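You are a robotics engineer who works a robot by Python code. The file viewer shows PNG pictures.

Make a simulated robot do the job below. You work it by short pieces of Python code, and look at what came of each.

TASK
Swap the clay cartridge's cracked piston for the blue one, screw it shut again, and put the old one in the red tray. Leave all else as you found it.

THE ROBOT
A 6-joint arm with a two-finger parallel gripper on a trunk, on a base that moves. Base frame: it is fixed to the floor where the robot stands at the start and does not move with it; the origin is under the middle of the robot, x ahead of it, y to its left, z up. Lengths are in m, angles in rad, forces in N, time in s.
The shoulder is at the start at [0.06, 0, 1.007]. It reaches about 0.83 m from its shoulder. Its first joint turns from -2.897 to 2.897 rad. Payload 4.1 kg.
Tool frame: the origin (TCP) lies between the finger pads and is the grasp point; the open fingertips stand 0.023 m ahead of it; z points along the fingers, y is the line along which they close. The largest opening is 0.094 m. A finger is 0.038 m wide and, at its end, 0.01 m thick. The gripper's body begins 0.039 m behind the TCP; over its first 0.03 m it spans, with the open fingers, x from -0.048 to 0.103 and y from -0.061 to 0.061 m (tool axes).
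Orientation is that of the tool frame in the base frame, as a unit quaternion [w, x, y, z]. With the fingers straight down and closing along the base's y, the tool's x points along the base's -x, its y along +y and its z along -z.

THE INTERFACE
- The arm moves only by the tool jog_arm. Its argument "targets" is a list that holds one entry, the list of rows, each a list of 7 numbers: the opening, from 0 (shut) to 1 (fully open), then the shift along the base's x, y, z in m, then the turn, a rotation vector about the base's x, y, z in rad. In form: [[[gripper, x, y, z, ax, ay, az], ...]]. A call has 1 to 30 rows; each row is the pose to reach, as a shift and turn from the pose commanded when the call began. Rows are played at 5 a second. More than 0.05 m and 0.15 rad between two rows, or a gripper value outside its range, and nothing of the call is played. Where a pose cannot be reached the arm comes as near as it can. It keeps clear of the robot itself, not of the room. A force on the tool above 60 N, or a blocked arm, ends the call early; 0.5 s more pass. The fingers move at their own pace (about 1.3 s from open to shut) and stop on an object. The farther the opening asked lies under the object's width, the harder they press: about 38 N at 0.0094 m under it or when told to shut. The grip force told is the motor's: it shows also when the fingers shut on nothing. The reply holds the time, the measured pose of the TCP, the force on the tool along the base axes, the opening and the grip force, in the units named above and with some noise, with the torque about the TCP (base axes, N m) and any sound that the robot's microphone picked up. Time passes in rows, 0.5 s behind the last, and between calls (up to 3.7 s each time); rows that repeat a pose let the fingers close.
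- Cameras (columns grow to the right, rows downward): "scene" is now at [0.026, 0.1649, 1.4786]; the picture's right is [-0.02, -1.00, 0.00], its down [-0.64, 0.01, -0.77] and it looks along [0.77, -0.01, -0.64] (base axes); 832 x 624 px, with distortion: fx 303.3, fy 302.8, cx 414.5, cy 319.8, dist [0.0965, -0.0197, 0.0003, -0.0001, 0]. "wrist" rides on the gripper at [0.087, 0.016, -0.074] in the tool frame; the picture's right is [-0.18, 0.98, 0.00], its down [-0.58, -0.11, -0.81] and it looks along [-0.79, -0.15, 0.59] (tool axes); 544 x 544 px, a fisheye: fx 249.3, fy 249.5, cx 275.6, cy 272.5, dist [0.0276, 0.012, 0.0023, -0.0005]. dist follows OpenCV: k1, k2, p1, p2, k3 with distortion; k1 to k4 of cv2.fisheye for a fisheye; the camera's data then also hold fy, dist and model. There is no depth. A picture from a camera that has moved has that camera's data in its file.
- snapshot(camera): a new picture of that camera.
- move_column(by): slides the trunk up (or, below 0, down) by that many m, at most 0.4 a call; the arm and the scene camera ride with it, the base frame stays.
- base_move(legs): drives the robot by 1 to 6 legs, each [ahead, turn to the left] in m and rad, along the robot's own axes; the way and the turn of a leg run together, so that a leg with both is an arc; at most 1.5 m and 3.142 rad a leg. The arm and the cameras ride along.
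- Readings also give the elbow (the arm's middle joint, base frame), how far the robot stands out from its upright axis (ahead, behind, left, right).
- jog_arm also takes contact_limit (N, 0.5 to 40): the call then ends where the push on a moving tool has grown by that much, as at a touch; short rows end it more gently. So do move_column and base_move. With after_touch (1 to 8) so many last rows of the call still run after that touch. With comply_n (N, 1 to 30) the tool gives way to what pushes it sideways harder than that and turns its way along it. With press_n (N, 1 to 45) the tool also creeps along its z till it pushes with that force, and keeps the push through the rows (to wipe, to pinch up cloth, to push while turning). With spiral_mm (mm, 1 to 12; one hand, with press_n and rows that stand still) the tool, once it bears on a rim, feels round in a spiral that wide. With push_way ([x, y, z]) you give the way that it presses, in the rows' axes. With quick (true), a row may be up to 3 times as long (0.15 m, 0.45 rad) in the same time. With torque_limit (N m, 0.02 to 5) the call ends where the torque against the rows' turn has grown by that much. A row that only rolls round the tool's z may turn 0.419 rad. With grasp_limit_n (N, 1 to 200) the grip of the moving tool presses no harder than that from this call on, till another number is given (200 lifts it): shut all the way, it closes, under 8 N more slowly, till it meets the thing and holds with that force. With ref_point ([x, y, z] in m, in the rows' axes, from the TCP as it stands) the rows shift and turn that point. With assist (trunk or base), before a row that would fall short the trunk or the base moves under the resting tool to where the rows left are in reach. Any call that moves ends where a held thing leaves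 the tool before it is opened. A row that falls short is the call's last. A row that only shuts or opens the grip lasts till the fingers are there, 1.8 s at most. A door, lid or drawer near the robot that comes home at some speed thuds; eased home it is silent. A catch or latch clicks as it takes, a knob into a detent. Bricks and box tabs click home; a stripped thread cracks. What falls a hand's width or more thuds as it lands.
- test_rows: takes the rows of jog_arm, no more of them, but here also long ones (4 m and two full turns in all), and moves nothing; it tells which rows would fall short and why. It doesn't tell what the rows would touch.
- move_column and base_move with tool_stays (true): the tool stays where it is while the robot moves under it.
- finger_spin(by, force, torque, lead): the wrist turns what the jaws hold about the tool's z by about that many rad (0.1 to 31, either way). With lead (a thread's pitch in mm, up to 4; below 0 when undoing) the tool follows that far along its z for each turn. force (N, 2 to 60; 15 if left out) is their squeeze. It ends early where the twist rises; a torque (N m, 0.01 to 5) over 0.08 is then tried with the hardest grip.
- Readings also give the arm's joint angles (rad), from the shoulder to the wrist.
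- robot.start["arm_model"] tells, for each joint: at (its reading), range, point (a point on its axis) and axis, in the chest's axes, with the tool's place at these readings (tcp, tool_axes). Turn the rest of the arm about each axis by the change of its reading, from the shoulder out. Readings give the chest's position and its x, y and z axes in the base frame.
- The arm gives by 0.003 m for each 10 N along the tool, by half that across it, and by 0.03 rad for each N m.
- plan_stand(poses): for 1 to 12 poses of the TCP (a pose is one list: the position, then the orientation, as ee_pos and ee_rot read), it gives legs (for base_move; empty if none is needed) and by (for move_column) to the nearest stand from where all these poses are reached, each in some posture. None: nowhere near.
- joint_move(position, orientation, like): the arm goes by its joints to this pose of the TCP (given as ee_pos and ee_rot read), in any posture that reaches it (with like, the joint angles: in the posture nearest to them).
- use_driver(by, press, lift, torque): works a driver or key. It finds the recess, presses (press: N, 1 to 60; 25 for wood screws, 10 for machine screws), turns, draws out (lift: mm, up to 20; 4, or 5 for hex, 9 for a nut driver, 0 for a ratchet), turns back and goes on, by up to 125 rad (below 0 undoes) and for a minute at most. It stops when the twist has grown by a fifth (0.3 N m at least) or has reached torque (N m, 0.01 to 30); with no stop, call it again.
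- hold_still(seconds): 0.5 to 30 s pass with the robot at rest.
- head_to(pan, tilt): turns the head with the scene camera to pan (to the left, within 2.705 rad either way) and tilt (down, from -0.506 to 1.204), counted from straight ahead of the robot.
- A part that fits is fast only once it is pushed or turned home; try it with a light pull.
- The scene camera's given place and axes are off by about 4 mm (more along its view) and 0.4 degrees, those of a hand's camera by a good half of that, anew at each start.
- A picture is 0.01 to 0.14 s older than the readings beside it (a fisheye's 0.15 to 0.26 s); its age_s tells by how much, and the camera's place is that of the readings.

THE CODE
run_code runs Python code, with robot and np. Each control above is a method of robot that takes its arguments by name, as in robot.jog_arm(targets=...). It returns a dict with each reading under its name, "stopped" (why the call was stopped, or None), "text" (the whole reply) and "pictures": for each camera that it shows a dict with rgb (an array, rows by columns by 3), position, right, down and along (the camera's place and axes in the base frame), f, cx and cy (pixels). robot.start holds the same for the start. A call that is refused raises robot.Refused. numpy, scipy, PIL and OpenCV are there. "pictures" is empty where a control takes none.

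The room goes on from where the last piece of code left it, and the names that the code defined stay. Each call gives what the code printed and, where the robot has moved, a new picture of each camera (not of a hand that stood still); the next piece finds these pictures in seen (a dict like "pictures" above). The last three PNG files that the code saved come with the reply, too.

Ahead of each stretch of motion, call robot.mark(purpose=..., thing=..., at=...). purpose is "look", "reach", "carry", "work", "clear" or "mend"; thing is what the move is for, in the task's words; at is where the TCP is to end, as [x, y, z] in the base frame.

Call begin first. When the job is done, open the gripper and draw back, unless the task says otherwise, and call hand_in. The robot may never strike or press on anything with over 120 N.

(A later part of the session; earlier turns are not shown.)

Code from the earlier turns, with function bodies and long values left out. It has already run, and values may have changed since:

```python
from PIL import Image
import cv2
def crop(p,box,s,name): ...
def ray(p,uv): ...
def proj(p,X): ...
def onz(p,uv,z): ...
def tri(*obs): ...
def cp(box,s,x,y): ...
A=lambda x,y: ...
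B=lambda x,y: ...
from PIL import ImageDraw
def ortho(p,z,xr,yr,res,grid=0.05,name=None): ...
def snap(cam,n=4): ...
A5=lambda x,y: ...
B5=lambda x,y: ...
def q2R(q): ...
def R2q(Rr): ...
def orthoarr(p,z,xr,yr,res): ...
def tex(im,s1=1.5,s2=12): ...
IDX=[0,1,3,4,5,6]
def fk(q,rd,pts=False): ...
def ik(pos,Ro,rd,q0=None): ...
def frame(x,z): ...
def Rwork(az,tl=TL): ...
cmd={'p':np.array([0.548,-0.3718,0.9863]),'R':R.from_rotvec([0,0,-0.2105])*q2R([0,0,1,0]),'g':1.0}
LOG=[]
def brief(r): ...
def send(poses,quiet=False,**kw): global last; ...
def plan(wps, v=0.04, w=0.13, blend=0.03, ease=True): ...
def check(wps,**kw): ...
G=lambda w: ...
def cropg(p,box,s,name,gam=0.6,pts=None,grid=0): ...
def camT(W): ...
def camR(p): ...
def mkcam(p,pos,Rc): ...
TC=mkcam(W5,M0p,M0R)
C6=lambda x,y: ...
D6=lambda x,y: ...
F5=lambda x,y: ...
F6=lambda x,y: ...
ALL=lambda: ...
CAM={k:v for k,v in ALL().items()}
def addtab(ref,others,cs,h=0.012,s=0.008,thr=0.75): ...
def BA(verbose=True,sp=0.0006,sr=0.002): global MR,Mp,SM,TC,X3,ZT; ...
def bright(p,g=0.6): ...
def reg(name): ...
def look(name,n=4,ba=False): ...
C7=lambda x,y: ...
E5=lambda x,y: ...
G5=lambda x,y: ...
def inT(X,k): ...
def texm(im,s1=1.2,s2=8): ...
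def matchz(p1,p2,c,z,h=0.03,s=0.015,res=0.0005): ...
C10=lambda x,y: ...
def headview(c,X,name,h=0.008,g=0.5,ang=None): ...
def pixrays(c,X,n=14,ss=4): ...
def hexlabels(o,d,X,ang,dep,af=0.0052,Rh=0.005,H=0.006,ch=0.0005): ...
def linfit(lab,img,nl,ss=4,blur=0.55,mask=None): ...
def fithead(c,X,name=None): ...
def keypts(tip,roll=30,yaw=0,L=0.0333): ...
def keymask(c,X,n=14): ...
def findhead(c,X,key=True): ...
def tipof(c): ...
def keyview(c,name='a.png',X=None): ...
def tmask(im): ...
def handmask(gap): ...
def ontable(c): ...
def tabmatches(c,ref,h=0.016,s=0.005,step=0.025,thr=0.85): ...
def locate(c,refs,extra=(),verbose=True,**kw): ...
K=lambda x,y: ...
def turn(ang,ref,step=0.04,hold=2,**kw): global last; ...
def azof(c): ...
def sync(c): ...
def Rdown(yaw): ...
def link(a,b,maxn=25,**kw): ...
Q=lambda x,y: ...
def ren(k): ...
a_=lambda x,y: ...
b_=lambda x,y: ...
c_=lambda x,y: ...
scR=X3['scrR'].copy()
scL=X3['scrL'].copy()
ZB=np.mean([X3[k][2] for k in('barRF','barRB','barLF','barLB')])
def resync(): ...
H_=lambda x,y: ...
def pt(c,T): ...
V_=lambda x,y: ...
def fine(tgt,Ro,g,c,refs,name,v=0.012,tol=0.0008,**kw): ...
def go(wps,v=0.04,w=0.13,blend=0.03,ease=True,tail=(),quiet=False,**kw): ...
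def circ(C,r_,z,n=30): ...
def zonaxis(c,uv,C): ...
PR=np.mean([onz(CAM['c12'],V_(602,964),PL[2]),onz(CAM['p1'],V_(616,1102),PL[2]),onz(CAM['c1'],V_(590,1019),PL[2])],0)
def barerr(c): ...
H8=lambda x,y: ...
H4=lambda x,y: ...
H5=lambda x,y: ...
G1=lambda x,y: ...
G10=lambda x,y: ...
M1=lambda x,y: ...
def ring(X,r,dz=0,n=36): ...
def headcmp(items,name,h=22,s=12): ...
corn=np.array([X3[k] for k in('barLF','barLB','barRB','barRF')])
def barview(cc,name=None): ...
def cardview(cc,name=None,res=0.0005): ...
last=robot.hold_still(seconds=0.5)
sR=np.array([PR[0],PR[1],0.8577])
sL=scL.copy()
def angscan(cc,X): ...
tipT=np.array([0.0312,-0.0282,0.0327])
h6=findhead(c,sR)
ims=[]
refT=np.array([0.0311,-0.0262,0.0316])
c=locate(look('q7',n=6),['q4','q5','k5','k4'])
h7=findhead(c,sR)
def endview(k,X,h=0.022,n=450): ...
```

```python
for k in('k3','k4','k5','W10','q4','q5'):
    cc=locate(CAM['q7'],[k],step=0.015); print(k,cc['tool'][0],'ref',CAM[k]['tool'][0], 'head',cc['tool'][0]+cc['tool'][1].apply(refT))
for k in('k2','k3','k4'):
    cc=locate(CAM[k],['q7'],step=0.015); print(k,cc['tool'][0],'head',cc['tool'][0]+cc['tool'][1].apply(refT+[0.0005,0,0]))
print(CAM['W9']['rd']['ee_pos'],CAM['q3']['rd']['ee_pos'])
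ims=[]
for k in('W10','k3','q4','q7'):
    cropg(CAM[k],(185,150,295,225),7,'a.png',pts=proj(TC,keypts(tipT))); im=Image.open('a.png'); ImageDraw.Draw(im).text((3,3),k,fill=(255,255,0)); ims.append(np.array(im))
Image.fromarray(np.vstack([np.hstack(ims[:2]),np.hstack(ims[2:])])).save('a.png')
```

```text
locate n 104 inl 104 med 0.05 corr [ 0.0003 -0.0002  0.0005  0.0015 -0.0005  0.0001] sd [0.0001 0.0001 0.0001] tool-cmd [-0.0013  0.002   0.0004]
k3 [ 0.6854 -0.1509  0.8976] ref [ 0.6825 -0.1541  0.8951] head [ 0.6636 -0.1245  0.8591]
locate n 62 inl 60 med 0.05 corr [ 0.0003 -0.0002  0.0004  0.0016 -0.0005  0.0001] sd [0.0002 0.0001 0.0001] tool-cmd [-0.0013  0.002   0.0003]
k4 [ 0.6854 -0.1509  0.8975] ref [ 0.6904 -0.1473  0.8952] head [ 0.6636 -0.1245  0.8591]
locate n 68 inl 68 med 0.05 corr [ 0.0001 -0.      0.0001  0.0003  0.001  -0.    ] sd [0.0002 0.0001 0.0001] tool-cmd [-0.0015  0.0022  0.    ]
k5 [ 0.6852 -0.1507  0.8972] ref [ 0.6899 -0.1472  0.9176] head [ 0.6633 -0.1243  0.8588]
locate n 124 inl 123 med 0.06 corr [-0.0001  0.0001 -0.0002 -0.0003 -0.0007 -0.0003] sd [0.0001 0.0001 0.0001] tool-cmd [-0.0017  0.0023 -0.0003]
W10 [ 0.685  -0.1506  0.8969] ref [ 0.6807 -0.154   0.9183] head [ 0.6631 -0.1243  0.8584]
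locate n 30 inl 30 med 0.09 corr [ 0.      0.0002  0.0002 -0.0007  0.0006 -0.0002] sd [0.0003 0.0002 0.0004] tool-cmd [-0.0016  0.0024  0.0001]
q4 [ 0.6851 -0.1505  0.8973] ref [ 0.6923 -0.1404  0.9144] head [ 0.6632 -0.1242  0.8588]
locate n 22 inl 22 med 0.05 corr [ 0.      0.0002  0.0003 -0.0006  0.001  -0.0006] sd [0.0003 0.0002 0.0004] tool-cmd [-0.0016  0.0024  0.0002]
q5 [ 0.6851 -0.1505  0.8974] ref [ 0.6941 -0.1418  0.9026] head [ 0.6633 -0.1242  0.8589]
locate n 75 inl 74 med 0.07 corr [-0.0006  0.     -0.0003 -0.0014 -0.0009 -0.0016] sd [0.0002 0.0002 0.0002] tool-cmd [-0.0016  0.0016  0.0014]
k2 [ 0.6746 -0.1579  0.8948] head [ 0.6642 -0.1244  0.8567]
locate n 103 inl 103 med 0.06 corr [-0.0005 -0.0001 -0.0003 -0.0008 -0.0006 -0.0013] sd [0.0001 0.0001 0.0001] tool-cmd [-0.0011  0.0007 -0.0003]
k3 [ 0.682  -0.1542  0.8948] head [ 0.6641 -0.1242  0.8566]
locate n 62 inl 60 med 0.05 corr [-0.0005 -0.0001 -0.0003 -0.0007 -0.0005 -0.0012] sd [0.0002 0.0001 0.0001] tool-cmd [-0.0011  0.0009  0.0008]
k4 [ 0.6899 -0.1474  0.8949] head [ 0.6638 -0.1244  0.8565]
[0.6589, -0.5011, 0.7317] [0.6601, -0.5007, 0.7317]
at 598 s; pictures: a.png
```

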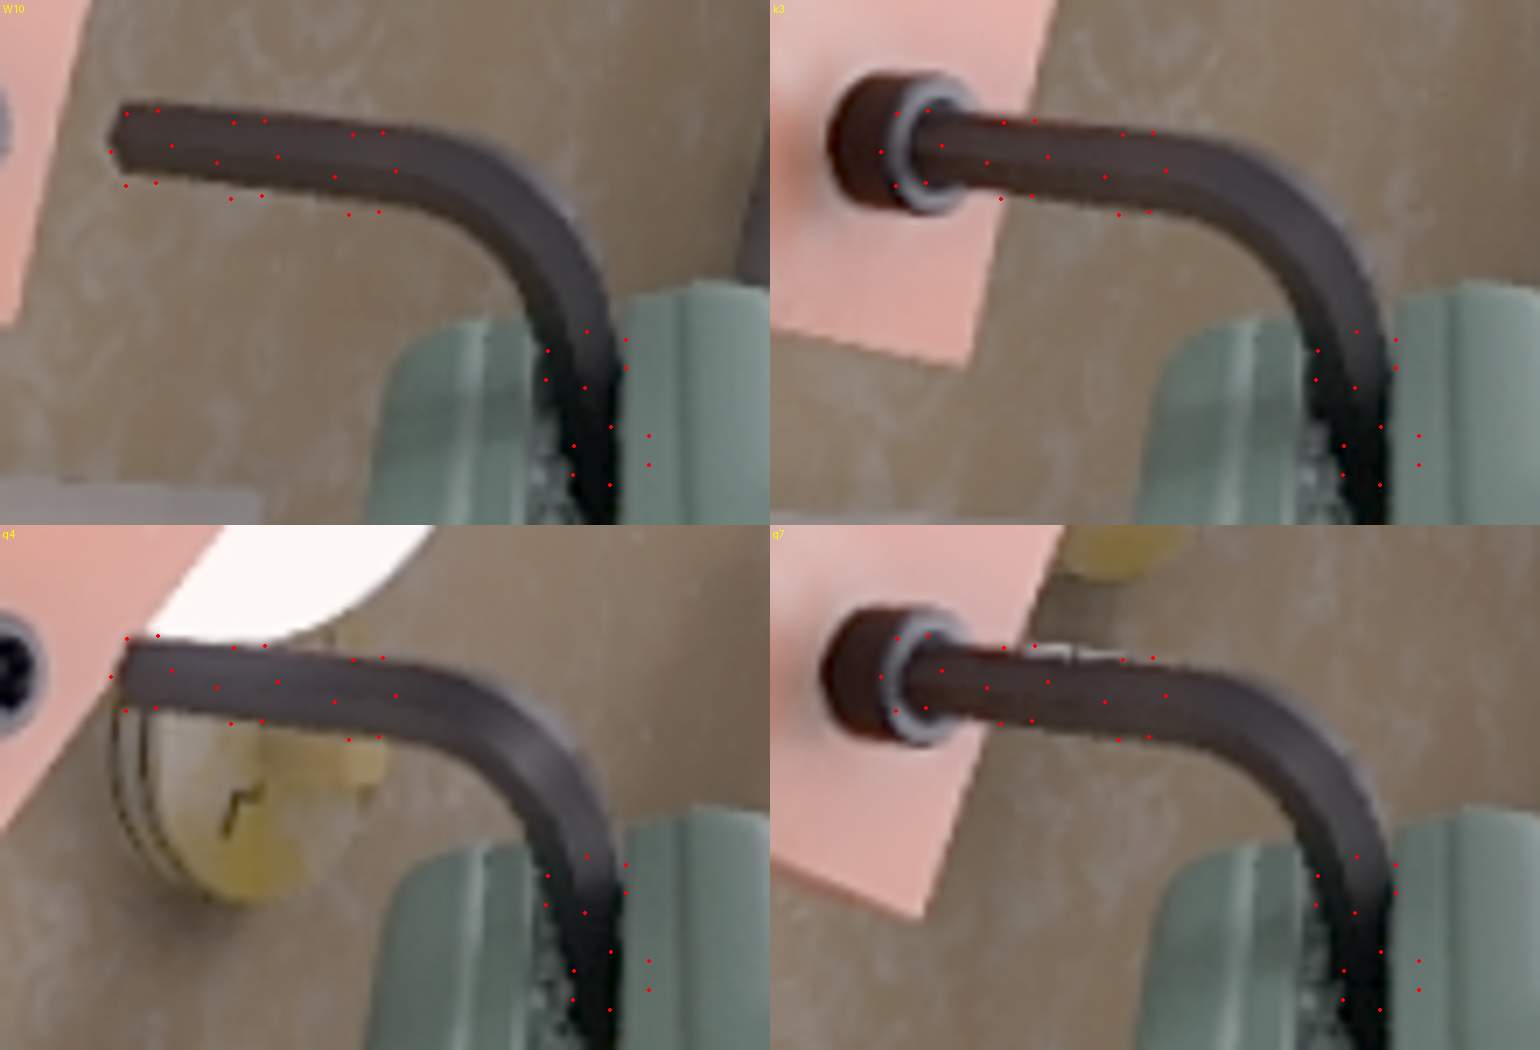

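```python
print([j['range'] for j in robot.start['arm_model']['joints']] if 'joints' in robot.start['arm_model'] else robot.start['arm_model'])
def wp(S,az,dz=0):
    Rw=Rwork(np.radians(az)); return S+[0,0,dz]-Rw.apply(refT),Rw
def rowsof(poses): return [[0.0]+list(map(float,p-cmd['p']))+list(map(float,(Ro*cmd['R'].inv()).as_rotvec())) for p,Ro in poses]
for S in(sR,sL):
    for rng in(range(65,-31,-10),range(65,160,10)):
        q=last['joint angles']
        for az in rng:
            p,Ro=wp(S,az); q,e=ik(p,Ro,last,q); print(az,p.round(3),(p-0.177*Ro.apply([0,0,1])).round(3),q[IDX].round(2),round(e,4))
        print(robot.test_rows(targets=[rowsof([wp(S,az,0.02) for az in rng])])['text'])
```

```text
{'at': [0.40212, 0.09861, 0.0, 2.03994, -0.00017, 1.00304, -0.40195], 'range': [[-2.86234, 2.86234], [-1.46608, 2.05949], [0.0, 0.0], [0.03491, 2.56563], [-2.86234, 2.86234], [-2.00713, 2.00713], [-3.00197, 3.00197]], 'point': [[0.06, 0.0, -0.1608], [0.06, 0.0, 0.0001], [0.0685, -0.0036, 0.0933], [0.1215, -0.0262, 0.3072], [0.223, -0.0694, 0.2797], [0.4008, -0.1449, 0.1566], [0.4008, -0.1449, 0.0866]], 'axis': [[0.0, 0.0, -1.0], [0.3913, 0.9203, 0.0], [0.0, 0.0, 0.0], [0.3913, 0.9203, 0.0], [0.7759, -0.3299, -0.5377], [0.3913, 0.9203, -0.0001], [0.0, -0.0001, -1.0]], 'slides': [False, False, False, False, False, False, False], 'tcp': [0.4008, -0.1449, -0.0204], 'tool_axes': [[-1.0, 0.0, 0.0], [0.0, 1.0, -0.0001], [0.0, -0.0001, -1.0]]}
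65 [ 0.686 -0.151  0.896] [ 0.621 -0.289  0.985] [ 0.12  0.55  2.05  1.36  1.08 -0.95] 0.0
55 [ 0.681 -0.154  0.896] [ 0.593 -0.28   0.985] [ 0.12  0.49  2.17  1.54  0.98 -1.  ] 0.0
45 [ 0.676 -0.157  0.896] [ 0.567 -0.265  0.985] [ 0.1   0.43  2.27  1.76  0.9  -1.07] 0.0
35 [ 0.67  -0.158  0.896] [ 0.544 -0.246  0.985] [ 0.07  0.38  2.37  2.01  0.84 -1.16] 0.0
25 [ 0.664 -0.159  0.896] [ 0.525 -0.223  0.985] [ 0.01  0.34  2.45  2.3   0.79 -1.27] 0.0
15 [ 0.658 -0.158  0.896] [ 0.51  -0.198  0.985] [-0.07  0.3   2.52  2.63  0.76 -1.39] 0.0
5 [ 0.652 -0.157  0.896] [ 0.499 -0.17   0.985] [-0.17  0.28  2.56  2.98  0.75 -1.52] 0.0
-5 [ 0.647 -0.154  0.896] [ 0.494 -0.141  0.985] [-0.29  0.27  2.58  3.35  0.76 -1.64] 0.0
-15 [ 0.642 -0.151  0.896] [ 0.494 -0.111  0.985] [-0.4   0.28  2.57  3.71  0.79 -1.75] 0.0
-25 [ 0.638 -0.147  0.896] [ 0.499 -0.082  0.985] [-0.51  0.3   2.53  4.05  0.83 -1.86] 0.0
would fall short: row 8, 9, 10 (row 8: joint 3, 4 at its end (1 is at the shoulder); short by 0.009 m and 0.209 rad; another posture of the arm reaches the last pose; with assist the robot looks for a place from which the rows are in reach)
65 [ 0.686 -0.151  0.896] [ 0.621 -0.289  0.985] [ 0.12  0.55  2.05  1.36  1.08 -0.95] 0.0
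75 [ 0.69  -0.146  0.896] [ 0.65  -0.294  0.985] [ 0.11  0.61  1.94  1.21  1.18 -0.92] 0.0
85 [ 0.693 -0.141  0.896] [ 0.68  -0.294  0.985] [ 0.09  0.67  1.82  1.08  1.28 -0.9 ] 0.0
95 [ 0.696 -0.136  0.896] [ 0.709 -0.289  0.985] [ 0.06  0.73  1.7   0.97  1.39 -0.9 ] 0.0
105 [ 0.697 -0.13   0.896] [ 0.737 -0.278  0.985] [ 0.03  0.78  1.59  0.87  1.5  -0.91] 0.0
115 [ 0.698 -0.124  0.896] [ 0.763 -0.263  0.985] [-0.01  0.84  1.48  0.77  1.61 -0.94] 0.0
125 [ 0.697 -0.118  0.896] [ 0.785 -0.244  0.985] [-0.06  0.89  1.38  0.68  1.71 -0.98] 0.0
135 [ 0.696 -0.113  0.896] [ 0.804 -0.221  0.985] [-0.1   0.94  1.29  0.59  1.8  -1.04] 0.0
145 [ 0.693 -0.107  0.896] [ 0.819 -0.195  0.985] [-0.15  0.98  1.21  0.5   1.89 -1.11] 0.0
155 [ 0.69  -0.102  0.896] [ 0.829 -0.167  0.985] [-0.2   1.01  1.15  0.4   1.96 -1.19] 0.0
every row is in reach
65 [ 0.667 -0.027  0.896] [ 0.602 -0.166  0.985] [-0.19  0.47  2.21  1.68  0.92 -1.03] 0.0
55 [ 0.662 -0.031  0.896] [ 0.574 -0.156  0.985] [-0.22  0.41  2.31  1.92  0.85 -1.11] 0.0
45 [ 0.657 -0.033  0.896] [ 0.548 -0.142  0.985] [-0.27  0.37  2.4   2.2   0.79 -1.22] 0.0
35 [ 0.651 -0.035  0.896] [ 0.525 -0.123  0.985] [-0.34  0.33  2.47  2.52  0.75 -1.34] 0.0
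25 [ 0.645 -0.036  0.896] [ 0.506 -0.1    0.985] [-0.44  0.3   2.52  2.87  0.74 -1.47] 0.0
15 [ 0.639 -0.035  0.896] [ 0.491 -0.075  0.985] [-0.54  0.29  2.54  3.23  0.74 -1.6 ] 0.0
5 [ 0.633 -0.034  0.896] [ 0.481 -0.047  0.985] [-0.66  0.29  2.54  3.6   0.76 -1.73] 0.0
-5 [ 0.628 -0.031  0.896] [ 0.475 -0.018  0.985] [-0.76  0.31  2.51  3.95  0.8  -1.84] 0.0
-15 [ 0.623 -0.028  0.896] [0.475 0.012 0.985] [-0.85  0.34  2.45  4.26  0.86 -1.93] 0.0
-25 [ 0.619 -0.023  0.896] [0.48  0.041 0.985] [-0.92  0.38  2.38  4.53  0.93 -2.01] 0.0
would fall short: row 6, 7, 8, 9, 10 (row 6: joint 3, 4 at its end (1 is at the shoulder); short by 0.006 m and 0.157 rad; another posture of the arm reaches the last pose; with assist the robot looks for a place from which the rows are in reach)
65 [ 0.667 -0.027  0.896] [ 0.602 -0.166  0.985] [-0.19  0.47  2.21  1.68  0.92 -1.03] 0.0
75 [ 0.671 -0.023  0.896] [ 0.631 -0.171  0.985] [-0.18  0.52  2.1   1.48  1.01 -0.96] 0.0
85 [ 0.675 -0.018  0.896] [ 0.661 -0.171  0.985] [-0.18  0.58  1.98  1.31  1.11 -0.92] 0.0
95 [ 0.677 -0.013  0.896] [ 0.69  -0.166  0.985] [-0.2   0.64  1.86  1.17  1.21 -0.89] 0.0
105 [ 0.679 -0.007  0.896] [ 0.718 -0.155  0.985] [-0.22  0.71  1.74  1.05  1.32 -0.88] 0.0
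115 [ 0.679 -0.001  0.896] [ 0.744 -0.14   0.985] [-0.25  0.77  1.62  0.94  1.43 -0.88] 0.0
125 [0.678 0.005 0.896] [ 0.766 -0.121  0.985] [-0.29  0.83  1.51  0.84  1.55 -0.9 ] 0.0
135 [0.677 0.011 0.896] [ 0.785 -0.098  0.985] [-0.33  0.88  1.39  0.75  1.65 -0.93] 0.0
145 [0.674 0.016 0.896] [ 0.8   -0.072  0.985] [-0.37  0.94  1.29  0.66  1.76 -0.98] 0.0
155 [0.671 0.021 0.896] [ 0.81  -0.044  0.985] [-0.41  0.99  1.2   0.57  1.86 -1.04] 0.0
every row is in reach
at 598 s; pictures: scene, wrist
```

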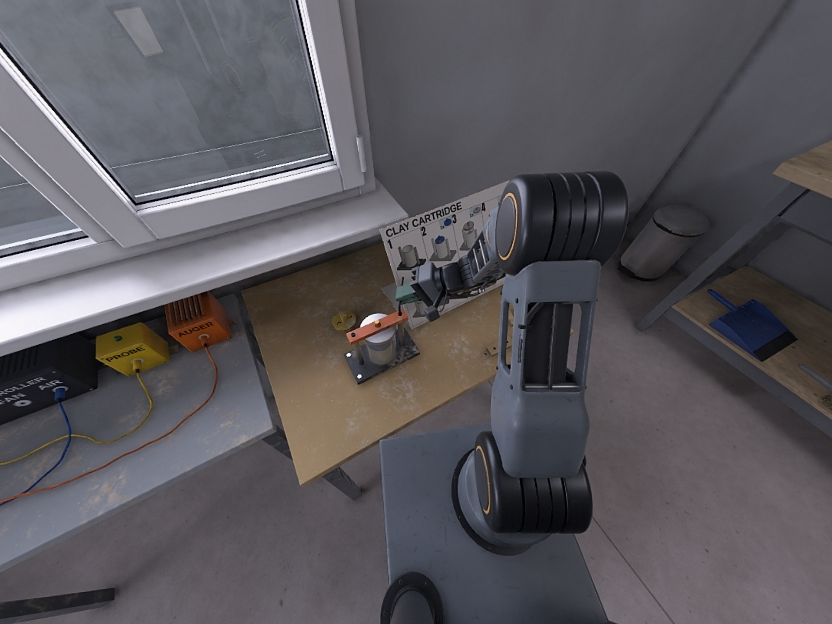

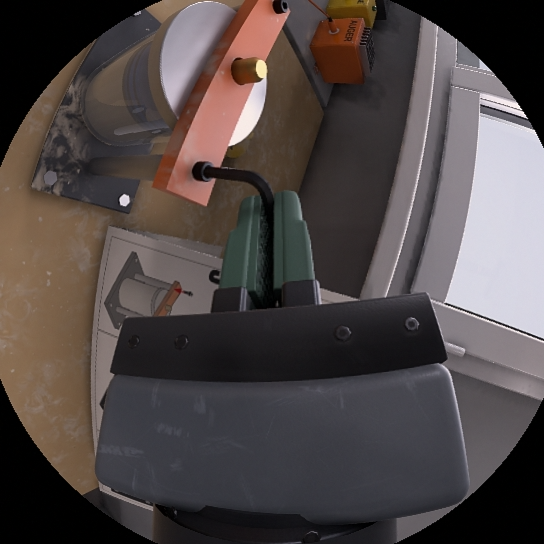

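```python
r=turn(-0.55,cmd['R'].apply(refT),step=0.04,hold=2,press_n=6,push_way=[0,0,-1],torque_limit=0.35)
c=locate(look('q8',n=6),['q7','k2','k3','W10']); CAM['q8']=c
h8=findhead(c,sR); print(c['tool'][0],h8,tipof(c)-h8,azof(c),proj(c,h8),inT(h8,'q8'),c['tool'][0]+c['tool'][1].apply(refT))
Image.fromarray(np.hstack([endview(k,PR) for k in('k2','q8','q7')])).save('a.png')
s_=robot.snapshot(camera='wrist'); print({k:v for k,v in s_.items() if k!='pictures'})
```

```text
time_s: 600.9 | ee_pos: [0.67, -0.1586, 0.8964] | ee_rot: [0.241, 0.41, 0.76, 0.442] | ft_force: [0.4, -0.3, 5.9] | mean force: [0.32, -1.21, 5.77] | torque: [0.19, -0.05, 0.09] | finger_gap: 0.0039 | gripper_force: 38.2 | joint angles: [0.068, 0.377, 0.0, 2.388, 2.059, 0.84, -1.19] | joints allow a turn about the tool's z of: [4.189, -1.745] | chest position: [0.1862, -0.1475, 1.0061]
stopped None torque about tip [ 0.0412 -0.0659  0.0949]
locate n 161 inl 114 med 0.25 corr [ 0.      0.001  -0.0001 -0.0034 -0.0044  0.004 ] sd [0.0002 0.0002 0.0001] tool-cmd [-0.0023  0.0012  0.0004]
[ 0.6677 -0.1574  0.8968] [ 0.6632 -0.124   0.8577] [-0.0002  0.0004 -0.0017] 33.3360839336031 [207.6115 171.9909] [ 0.0307 -0.0267  0.0318] [ 0.6631 -0.1236  0.8583]
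{'stopped': None, 'text': 'taken', 'taken': ''}
at 601 s; pictures: scene, wrist, a.png
```

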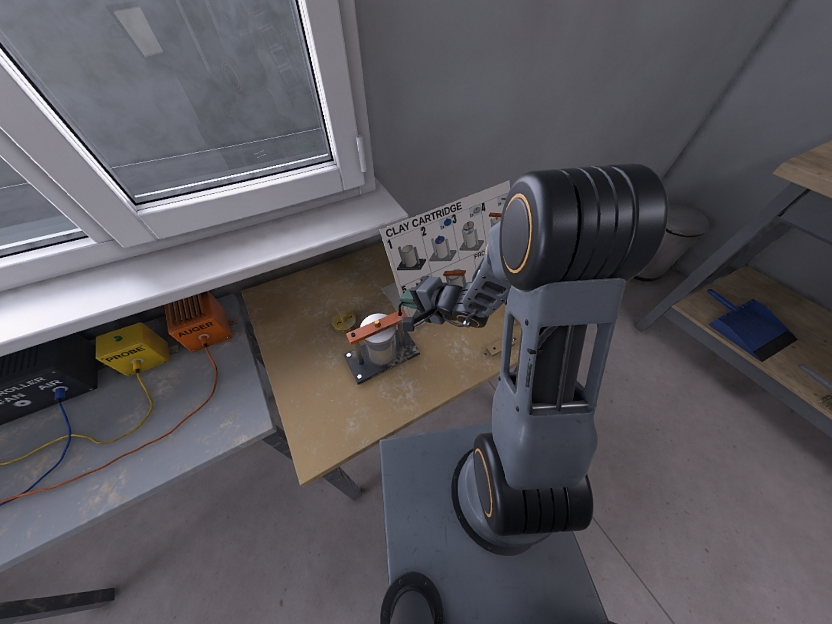

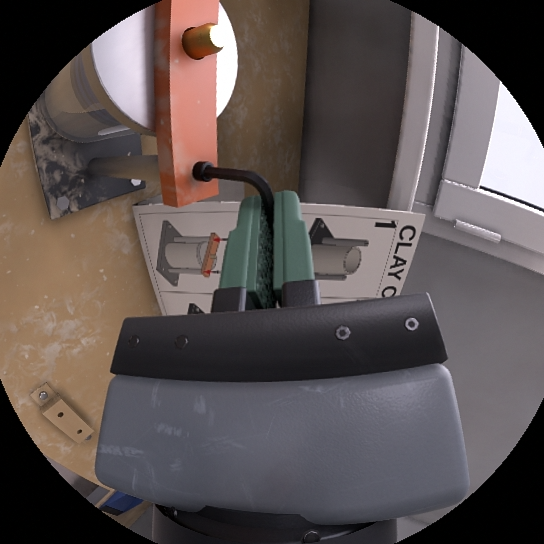

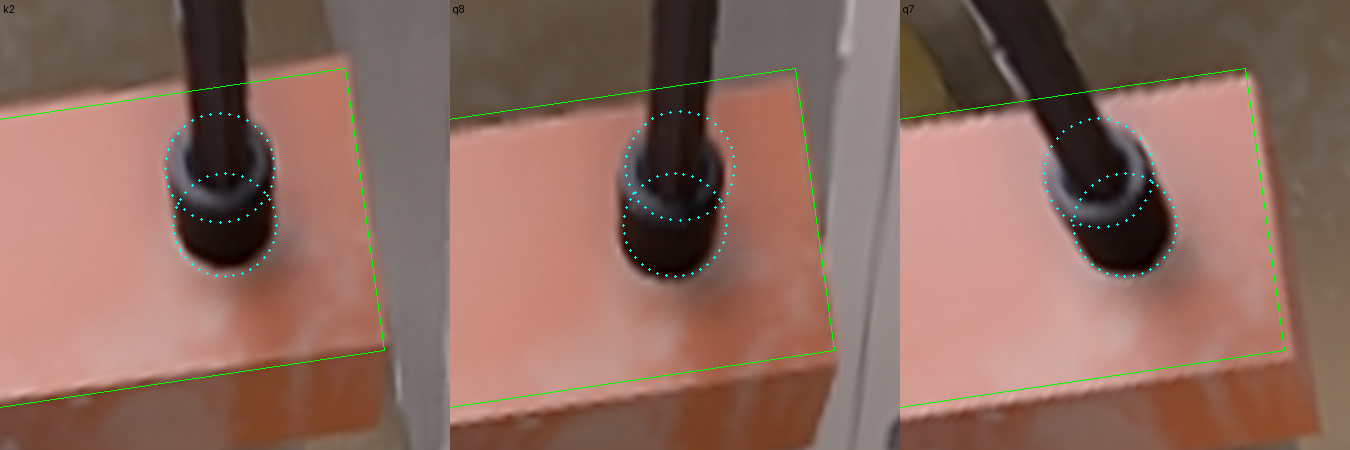

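```python
def azcmd(): z=cmd['R'].apply([1,0,0]); return np.degrees(np.arctan2(z[1],z[0])-np.pi/2)%360
def swing(az1,S1,up=0.0075,endup=0.005,tail=0):
    az0=azcmd(); S0=cmd['p']+cmd['R'].apply(refT); n=int(np.ceil(abs(az1-az0-4)/8.0))
    ps=[wp(S0,az0+2,0.002),wp(S0,az0+4,up)]
    for i in range(1,n+1):
        t=i/n; ps.append(wp(S0+(S1-S0)*t,az0+4+(az1-az0-4)*t,up))
    ps+=[wp(S1,az1,endup)]*(1+tail)
    return send([(p,Ro,0.0) for p,Ro in ps],quiet=True)
for k in('q6','q7','q8'):
    print(k,np.array(CAM[k]['rd']['ee_pos'])+CAM[k]['cmd']['R'].apply(refT))
print('cmd at insertion',LOG[-2][0]['p']+LOG[-2][0]['R'].apply(refT))
SRc=LOG[-2][0]['p']+LOG[-2][0]['R'].apply(refT); SRc[2]=(cmd['p']+cmd['R'].apply(refT))[2]
r=swing(97,SRc,tail=2); brief(r)
c=locate(look('q9',n=6),['q4','q5','q6','q7']); CAM['q9']=c
h9=findhead(c,sR); print(h9,tipof(c)-h9,azof(c),proj(c,h9))
keyview(c,'a.png',h9)
```

```text
q6 [ 0.6636 -0.1261  0.8588]
q7 [ 0.6648 -0.1266  0.8587]
q8 [ 0.6651 -0.1247  0.8579]
cmd at insertion [ 0.6644 -0.1242  0.8598]
time_s: 603.6 | ee_pos: [0.6952, -0.1343, 0.8985] | ee_rot: [-0.031, -0.053, 0.864, 0.5] | ft_force: [-0.3, -0.8, 0.6] | mean force: [0.21, -0.07, -0.84] | torque: [-0.03, 0.0, 0.0] | finger_gap: 0.0039 | gripper_force: 38.3 | joint angles: [0.054, 0.731, 0.0, 1.682, 0.946, 1.417, -0.899] | joints allow a turn about the tool's z of: [3.84, -2.094] | chest position: [0.1865, -0.1474, 1.0061]
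locate n 54 inl 54 med 0.05 corr [ 0.0003 -0.0007  0.0009  0.0022  0.0002  0.001 ] sd [0.0002 0.0001 0.0003] tool-cmd [-0.0011  0.0007 -0.0015]
[ 0.6636 -0.1241  0.8577] [-0.0005  0.0004  0.0015] 97.28360498439781 [202.3854 171.8909]
at 604 s; pictures: scene, wrist, a.png
```

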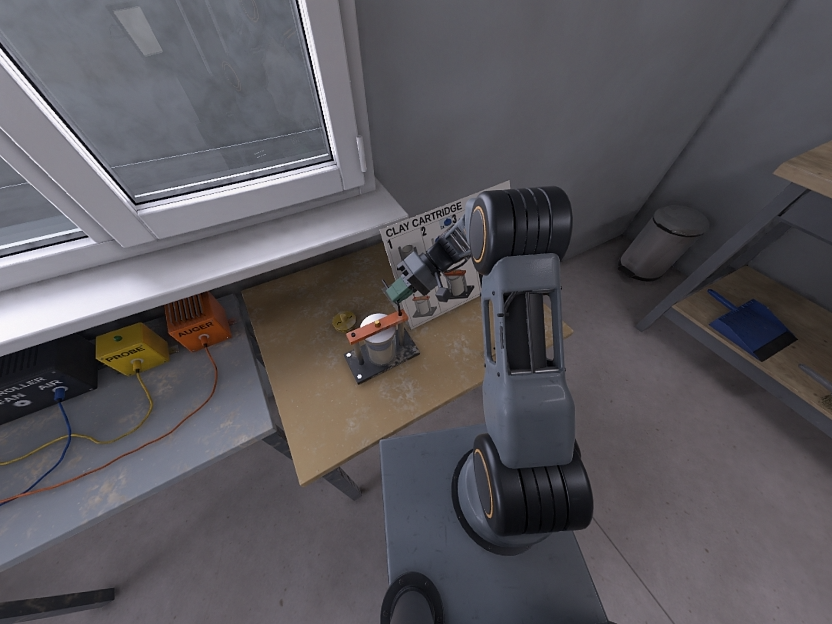

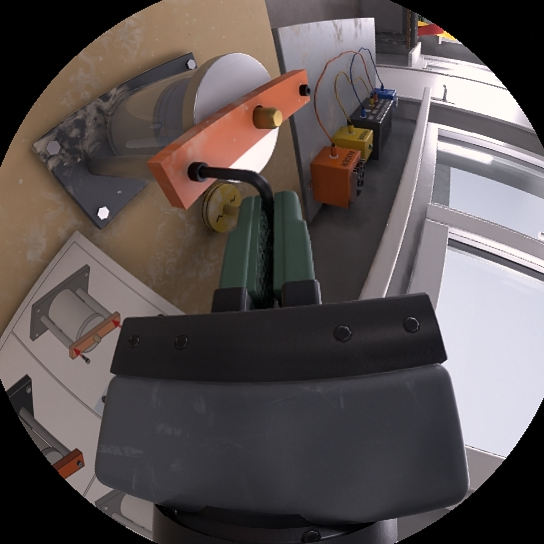

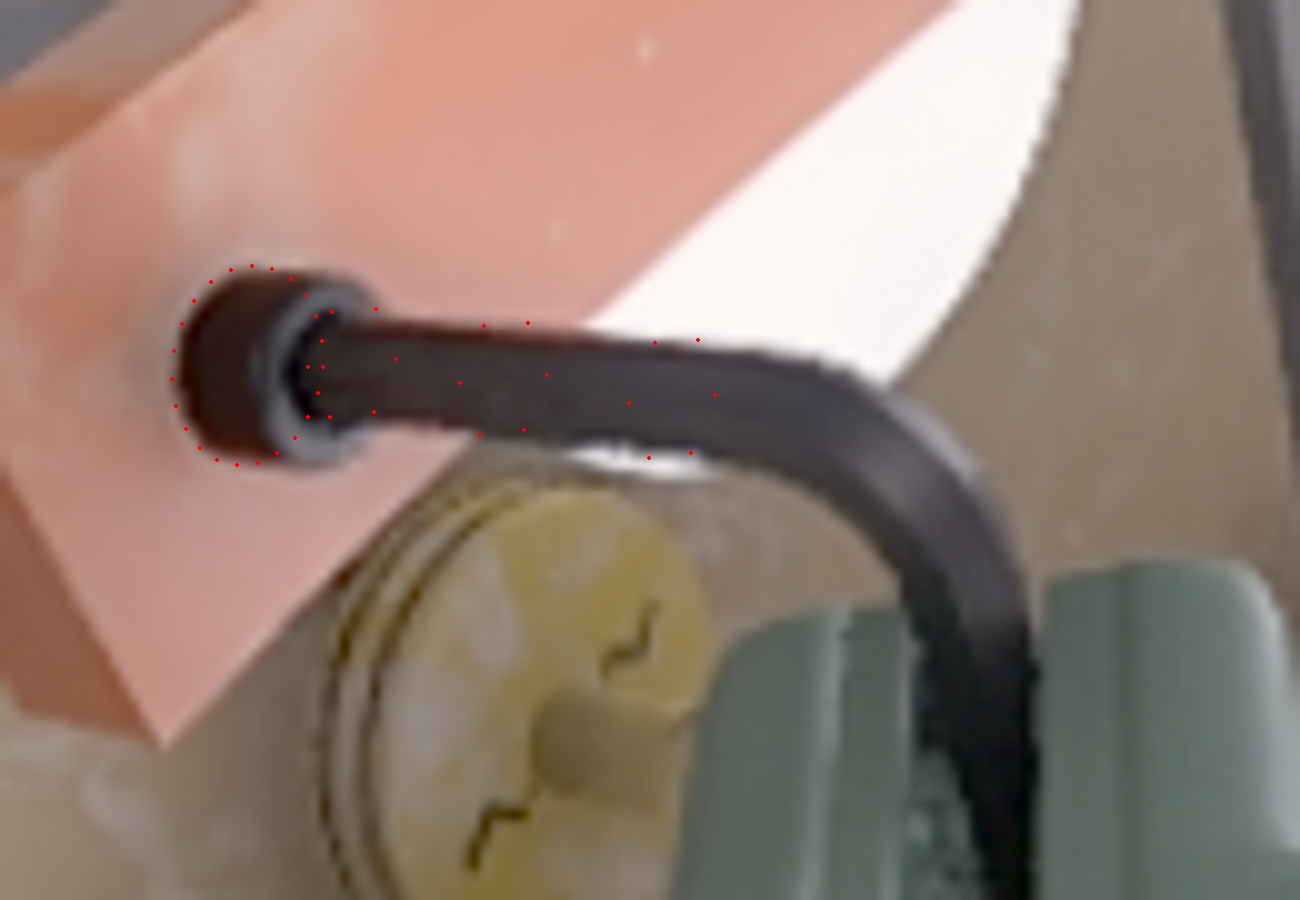

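```python
def inserted(name,X,refs):
    global c
    c=locate(look(name,n=3),refs,verbose=False); CAM[name]=c; h=findhead(c,X); uv=proj(c,h)
    print(name,'az %.1f'%azof(c),'tool z %.4f'%c['tool'][0][2],'head',h,'tip-head',tipof(c)-h,'px',uv,'F',last.get('mean force'))
    return uv[0]>206.0
SRc+=[0,-0.0006,0]
r=send([(cmd['p']+[0,-0.0006,0],cmd['R'],0.0)]*4,press_n=5,push_way=[0,0,-1],quiet=True)
if inserted('q10',sR,['q9','q6']):
    r=turn(-np.radians(64),cmd['R'].apply(refT),step=0.06,hold=2,press_n=6,push_way=[0,0,-1],torque_limit=0.35)
    inserted('q11',sR,['q7','k2','k3'])
keyview(c,'a.png')
```

```text
q10 az 97.2 tool z 0.8969 head [ 0.6636 -0.1242  0.8577] tip-head [-0.0003 -0.0001 -0.0015] px [207.3097 171.5433] F [-0.54, -0.21, 0.66]
time_s: 609.1 | ee_pos: [0.6682, -0.1601, 0.895] | ee_rot: [0.238, 0.409, 0.762, 0.442] | ft_force: [-0.2, -0.9, 5.3] | mean force: [0.18, -1.22, 6.08] | torque: [0.08, -0.09, 0.11] | finger_gap: 0.0039 | gripper_force: 37.9 | joint angles: [0.068, 0.379, 0.0, 2.386, 2.051, 0.836, -1.187] | joints allow a turn about the tool's z of: [4.189, -1.745] | chest position: [0.1862, -0.1475, 1.0061]
stopped None torque about tip [-0.0789 -0.1133  0.11  ]
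q11 az 33.6 tool z 0.8963 head [ 0.6644 -0.1248  0.8577] tip-head [-0.001   0.0002 -0.0022] px [209.4539 171.5364] F [0.18, -1.22, 6.08]
at 609 s; pictures: scene, wrist, a.png
```

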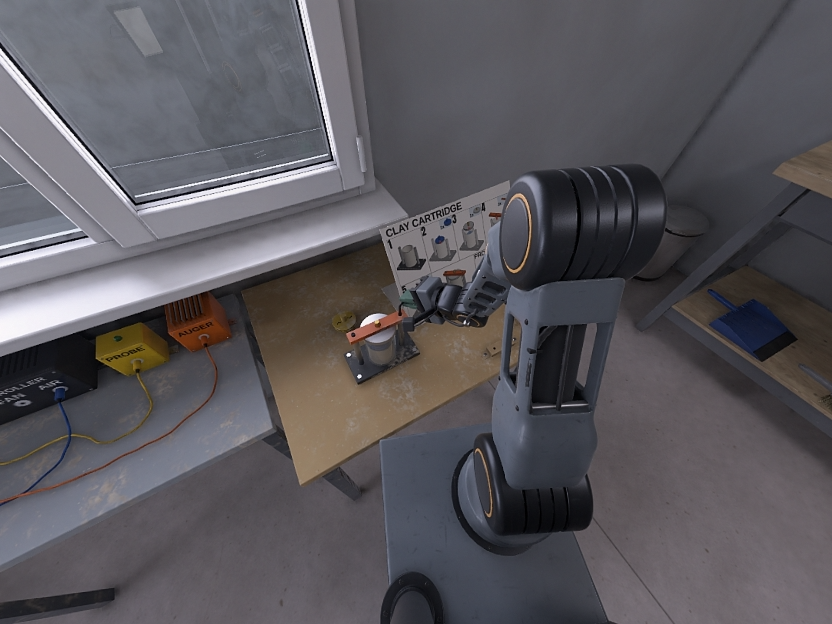

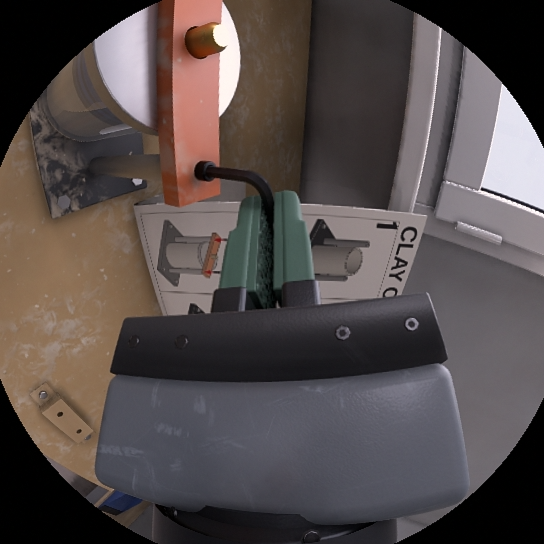

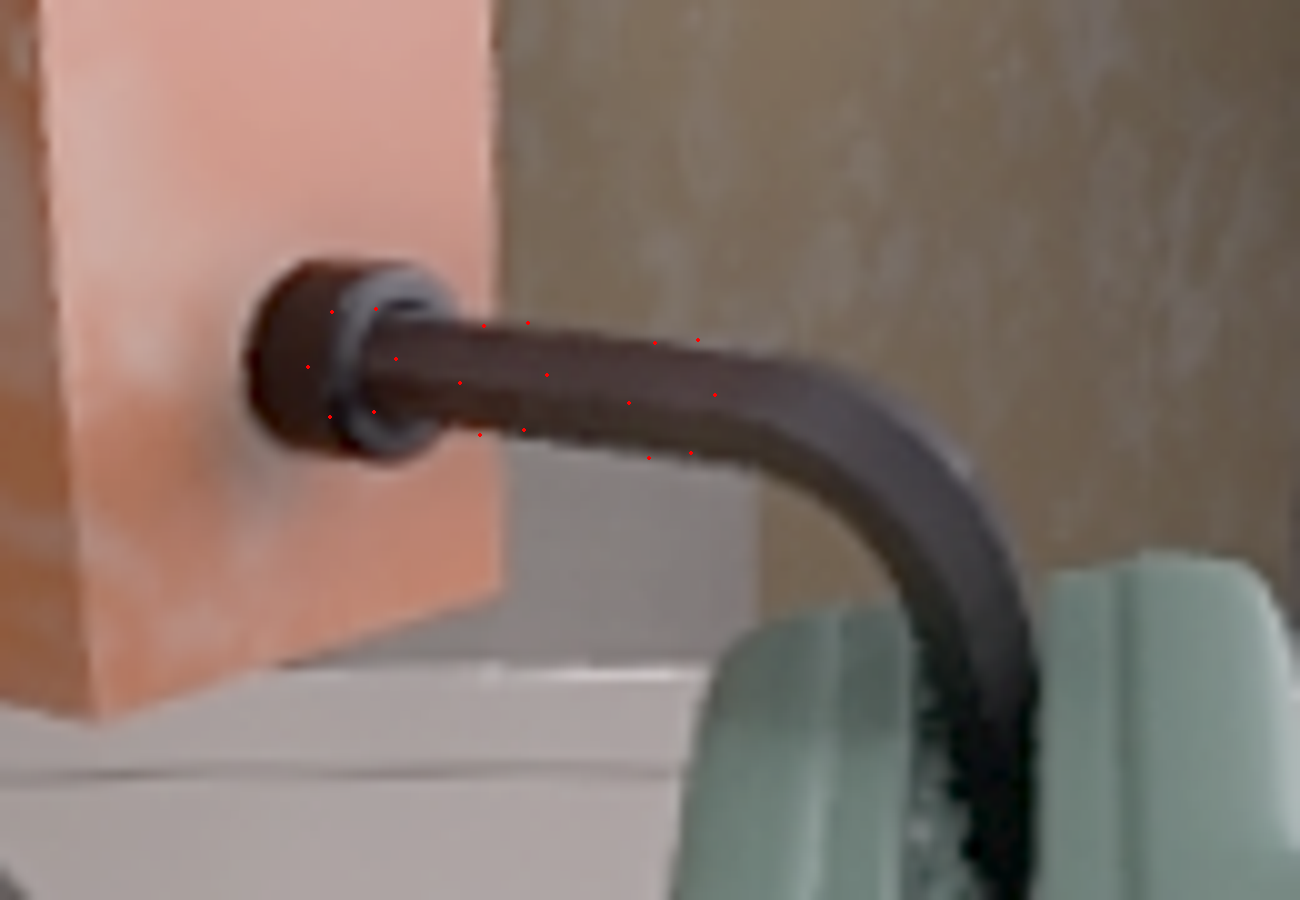

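```python
def edgepos(cc,p0,p1,w=0.0015):
    # position of the strongest edge along the line p0->p1 on the bar's top plane
    p0=np.array(p0[:2]);p1=np.array(p1[:2]); L=np.linalg.norm(p1-p0); u=(p1-p0)/L; v=np.array([-u[1],u[0]])
    t=np.arange(0,L,0.00005); s=np.linspace(-w,w,15); P=p0+t[:,None,None]*u+s[None,:,None]*v
    uv=proj(cc,np.c_[P.reshape(-1,2),np.full(P.size//2,ZB)]).reshape(len(t),len(s),2).astype(np.float32)
    g=cv2.remap(cc['rgb'].astype(np.float32),uv[...,0],uv[...,1],cv2.INTER_CUBIC).mean(1)
    d=np.linalg.norm(np.gradient(cv2.GaussianBlur(g,(1,0),sigmaX=0,sigmaY=4),axis=0),axis=1); wgt=np.clip(d-0.5*d.max(),0,None)
    return (t*wgt).sum()/wgt.sum()
BN=np.array([0.9889,0.1489]); BT=np.array([-0.1489,0.9889])
def headgap(k,P):
    cc=CAM[k]; P=np.array(P[:2]); dv=P-cc['position'][:2]; sl=np.linalg.norm(dv)/(cc['position'][2]-ZB); dv/=np.linalg.norm(dv)
    eh=edgepos(cc,P-0.008*dv,P-0.0015*dv,0.001)-0.008
    en=edgepos(cc,P-0.018*BN,P-0.010*BN,0.005)-0.018
    sg=1 if P[1]<-0.06 else -1
    ef=edgepos(cc,P+0.010*BN+sg*0.016*BT,P+0.018*BN+sg*0.016*BT,0.003)+0.010
    print(k,'head base edge %.2f  bar near %.2f far %.2f  head-bar %.2f  slope %.2f'%(eh*1e3,en*1e3,ef*1e3,(eh-(en+ef)/2)*1e3,sl))
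for k in('k1','k2','q8','q11'): headgap(k,PR)
def stroke(i,X,Sc,az1,az0,refs1,refs0,P,lim=0.35):
    Sc=Sc.copy(); Sc[2]=(cmd['p']+cmd['R'].apply(refT))[2]
    r=swing(az1,Sc,up=0.008,endup=0.0055)
    if r['stopped']: brief(r); return False
    r=send([(cmd['p'],cmd['R'],0.0)]*4,press_n=5,push_way=[0,0,-1],quiet=True)
    if not inserted('u%d'%i,X,refs1): return False
    r=turn(-np.radians(az1-az0),cmd['R'].apply(refT),step=0.07,hold=2,press_n=6,push_way=[0,0,-1],torque_limit=lim)
    inserted('v%d'%i,X,refs0); headgap('v%d'%i,P)
    return r['stopped'] is None
for i in(1,2):
    if not stroke(i,sR,SRc,97,33,['q9','q10'],['q8','q11'],PR): break
keyview(c,'a.png')
```

```text
k1 head base edge -4.52  bar near -13.80 far 14.60  head-bar -4.92  slope 0.85
k2 head base edge -4.29  bar near -13.80 far 14.42  head-bar -4.60  slope 0.92
q8 head base edge -5.44  bar near -15.91 far 12.26  head-bar -3.62  slope 0.95
q11 head base edge -4.24  bar near -14.86 far 13.44  head-bar -3.53  slope 0.93
u1 az 97.2 tool z 0.8993 head [ 0.6636 -0.1244  0.8577] tip-head [0.0018 0.0019 0.0011] px [199.6522 169.0232] F [0.39, 0.17, 4.17]
at 613 s; pictures: scene, wrist, a.png
```

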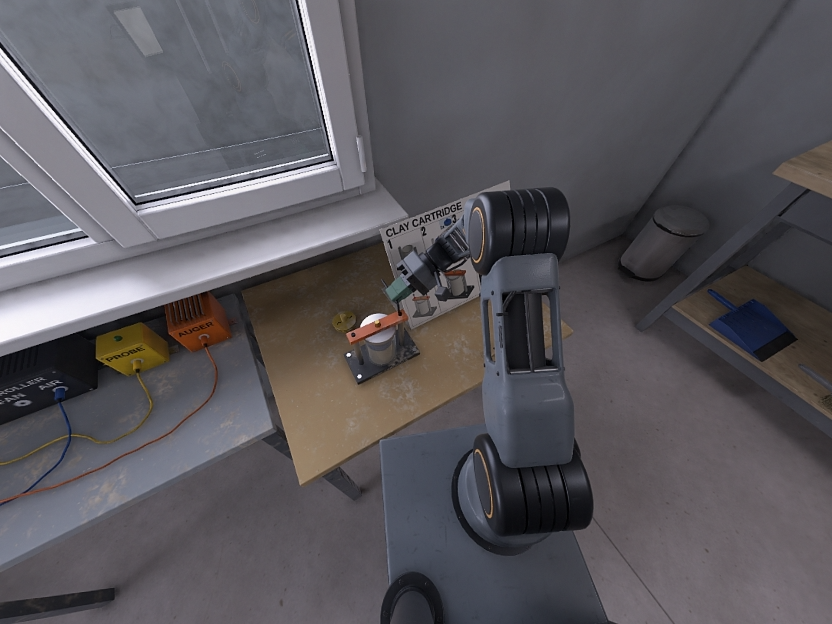

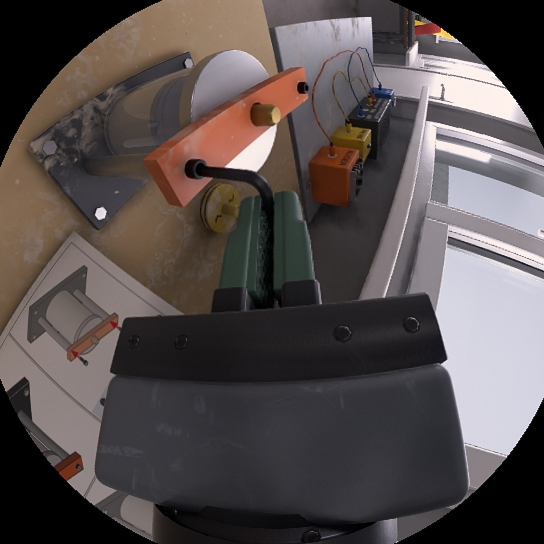

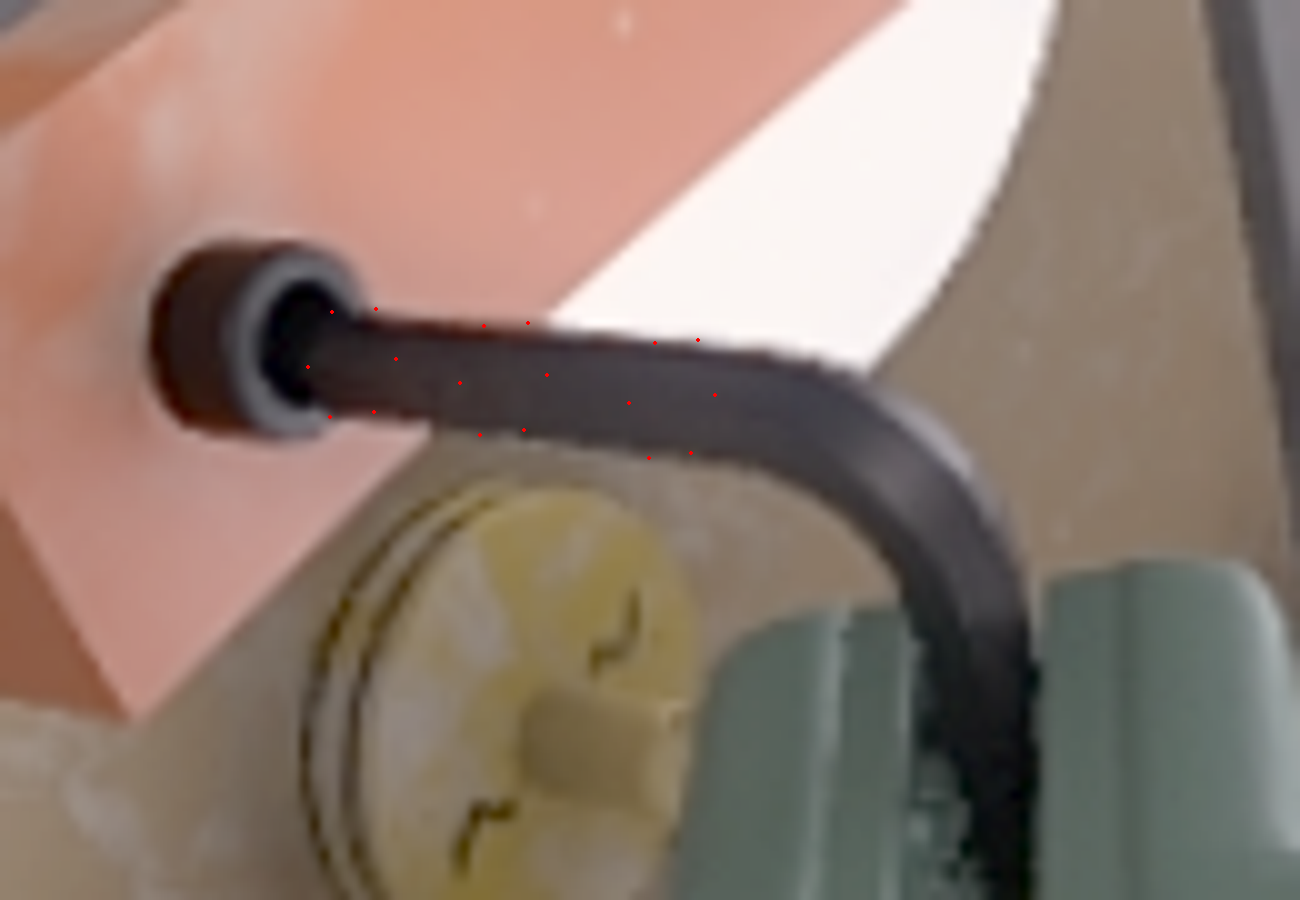

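```python
def press(dp=(0,0,0),n=4,F=5):
    p=cmd['p']+dp
    r=send([(p,cmd['R'],0.0)]*n,press_n=F,push_way=[0,0,-1],quiet=True)
    if r['stopped'] is None: cmd['p'][:2]=p[:2]
    else: brief(r)
    return r
def kturn(deg,lim=0.35,step=0.07,hold=2):
    S0=cmd['p']+cmd['R'].apply(refT)
    r=turn(np.radians(deg),cmd['R'].apply(refT),step=step,hold=hold,press_n=5,push_way=[0,0,-1],torque_limit=lim)
    if r['stopped'] is None: cmd['p'][:2]=(S0-cmd['R'].apply(refT))[:2]
    return r
robot.mark(purpose="mend",thing="hex key into the right screw",at=list(map(float,cmd['p']+[-0.002,-0.002,-0.003])))
p=cmd['p'].copy()
send([(p+[0,0,0.003],cmd['R'],0.0),(p+[-0.0021,-0.002,0.0035],cmd['R'],0.0),(p+[-0.0021,-0.002,0.003],cmd['R'],0.0),(p+[-0.0021,-0.002,0.003],cmd['R'],0.0)],quiet=True)
inserted('u1',sR,['q9','q10'])
h=findhead(c,sR); e=np.array([-0.0003,-0.0001,0])-(tipof(c)-h); e[2]=0; print(e)
press(e,n=5)
inserted('u1',sR,['q9','q10']); keyview(c,'a.png')
```

```text
u1 az 97.2 tool z 0.9014 head [ 0.6635 -0.1242  0.8577] tip-head [-0.0013 -0.001   0.003 ] px [202.717  171.9171] F None
[0.001  0.0009 0.    ]
u1 az 97.3 tool z 0.8958 head [ 0.6635 -0.1244  0.8577] tip-head [-0.0002  0.0001 -0.0025] px [208.4053 171.6042] F [0.03, -0.27, 0.65]
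at 615 s; pictures: scene, wrist, a.png
```

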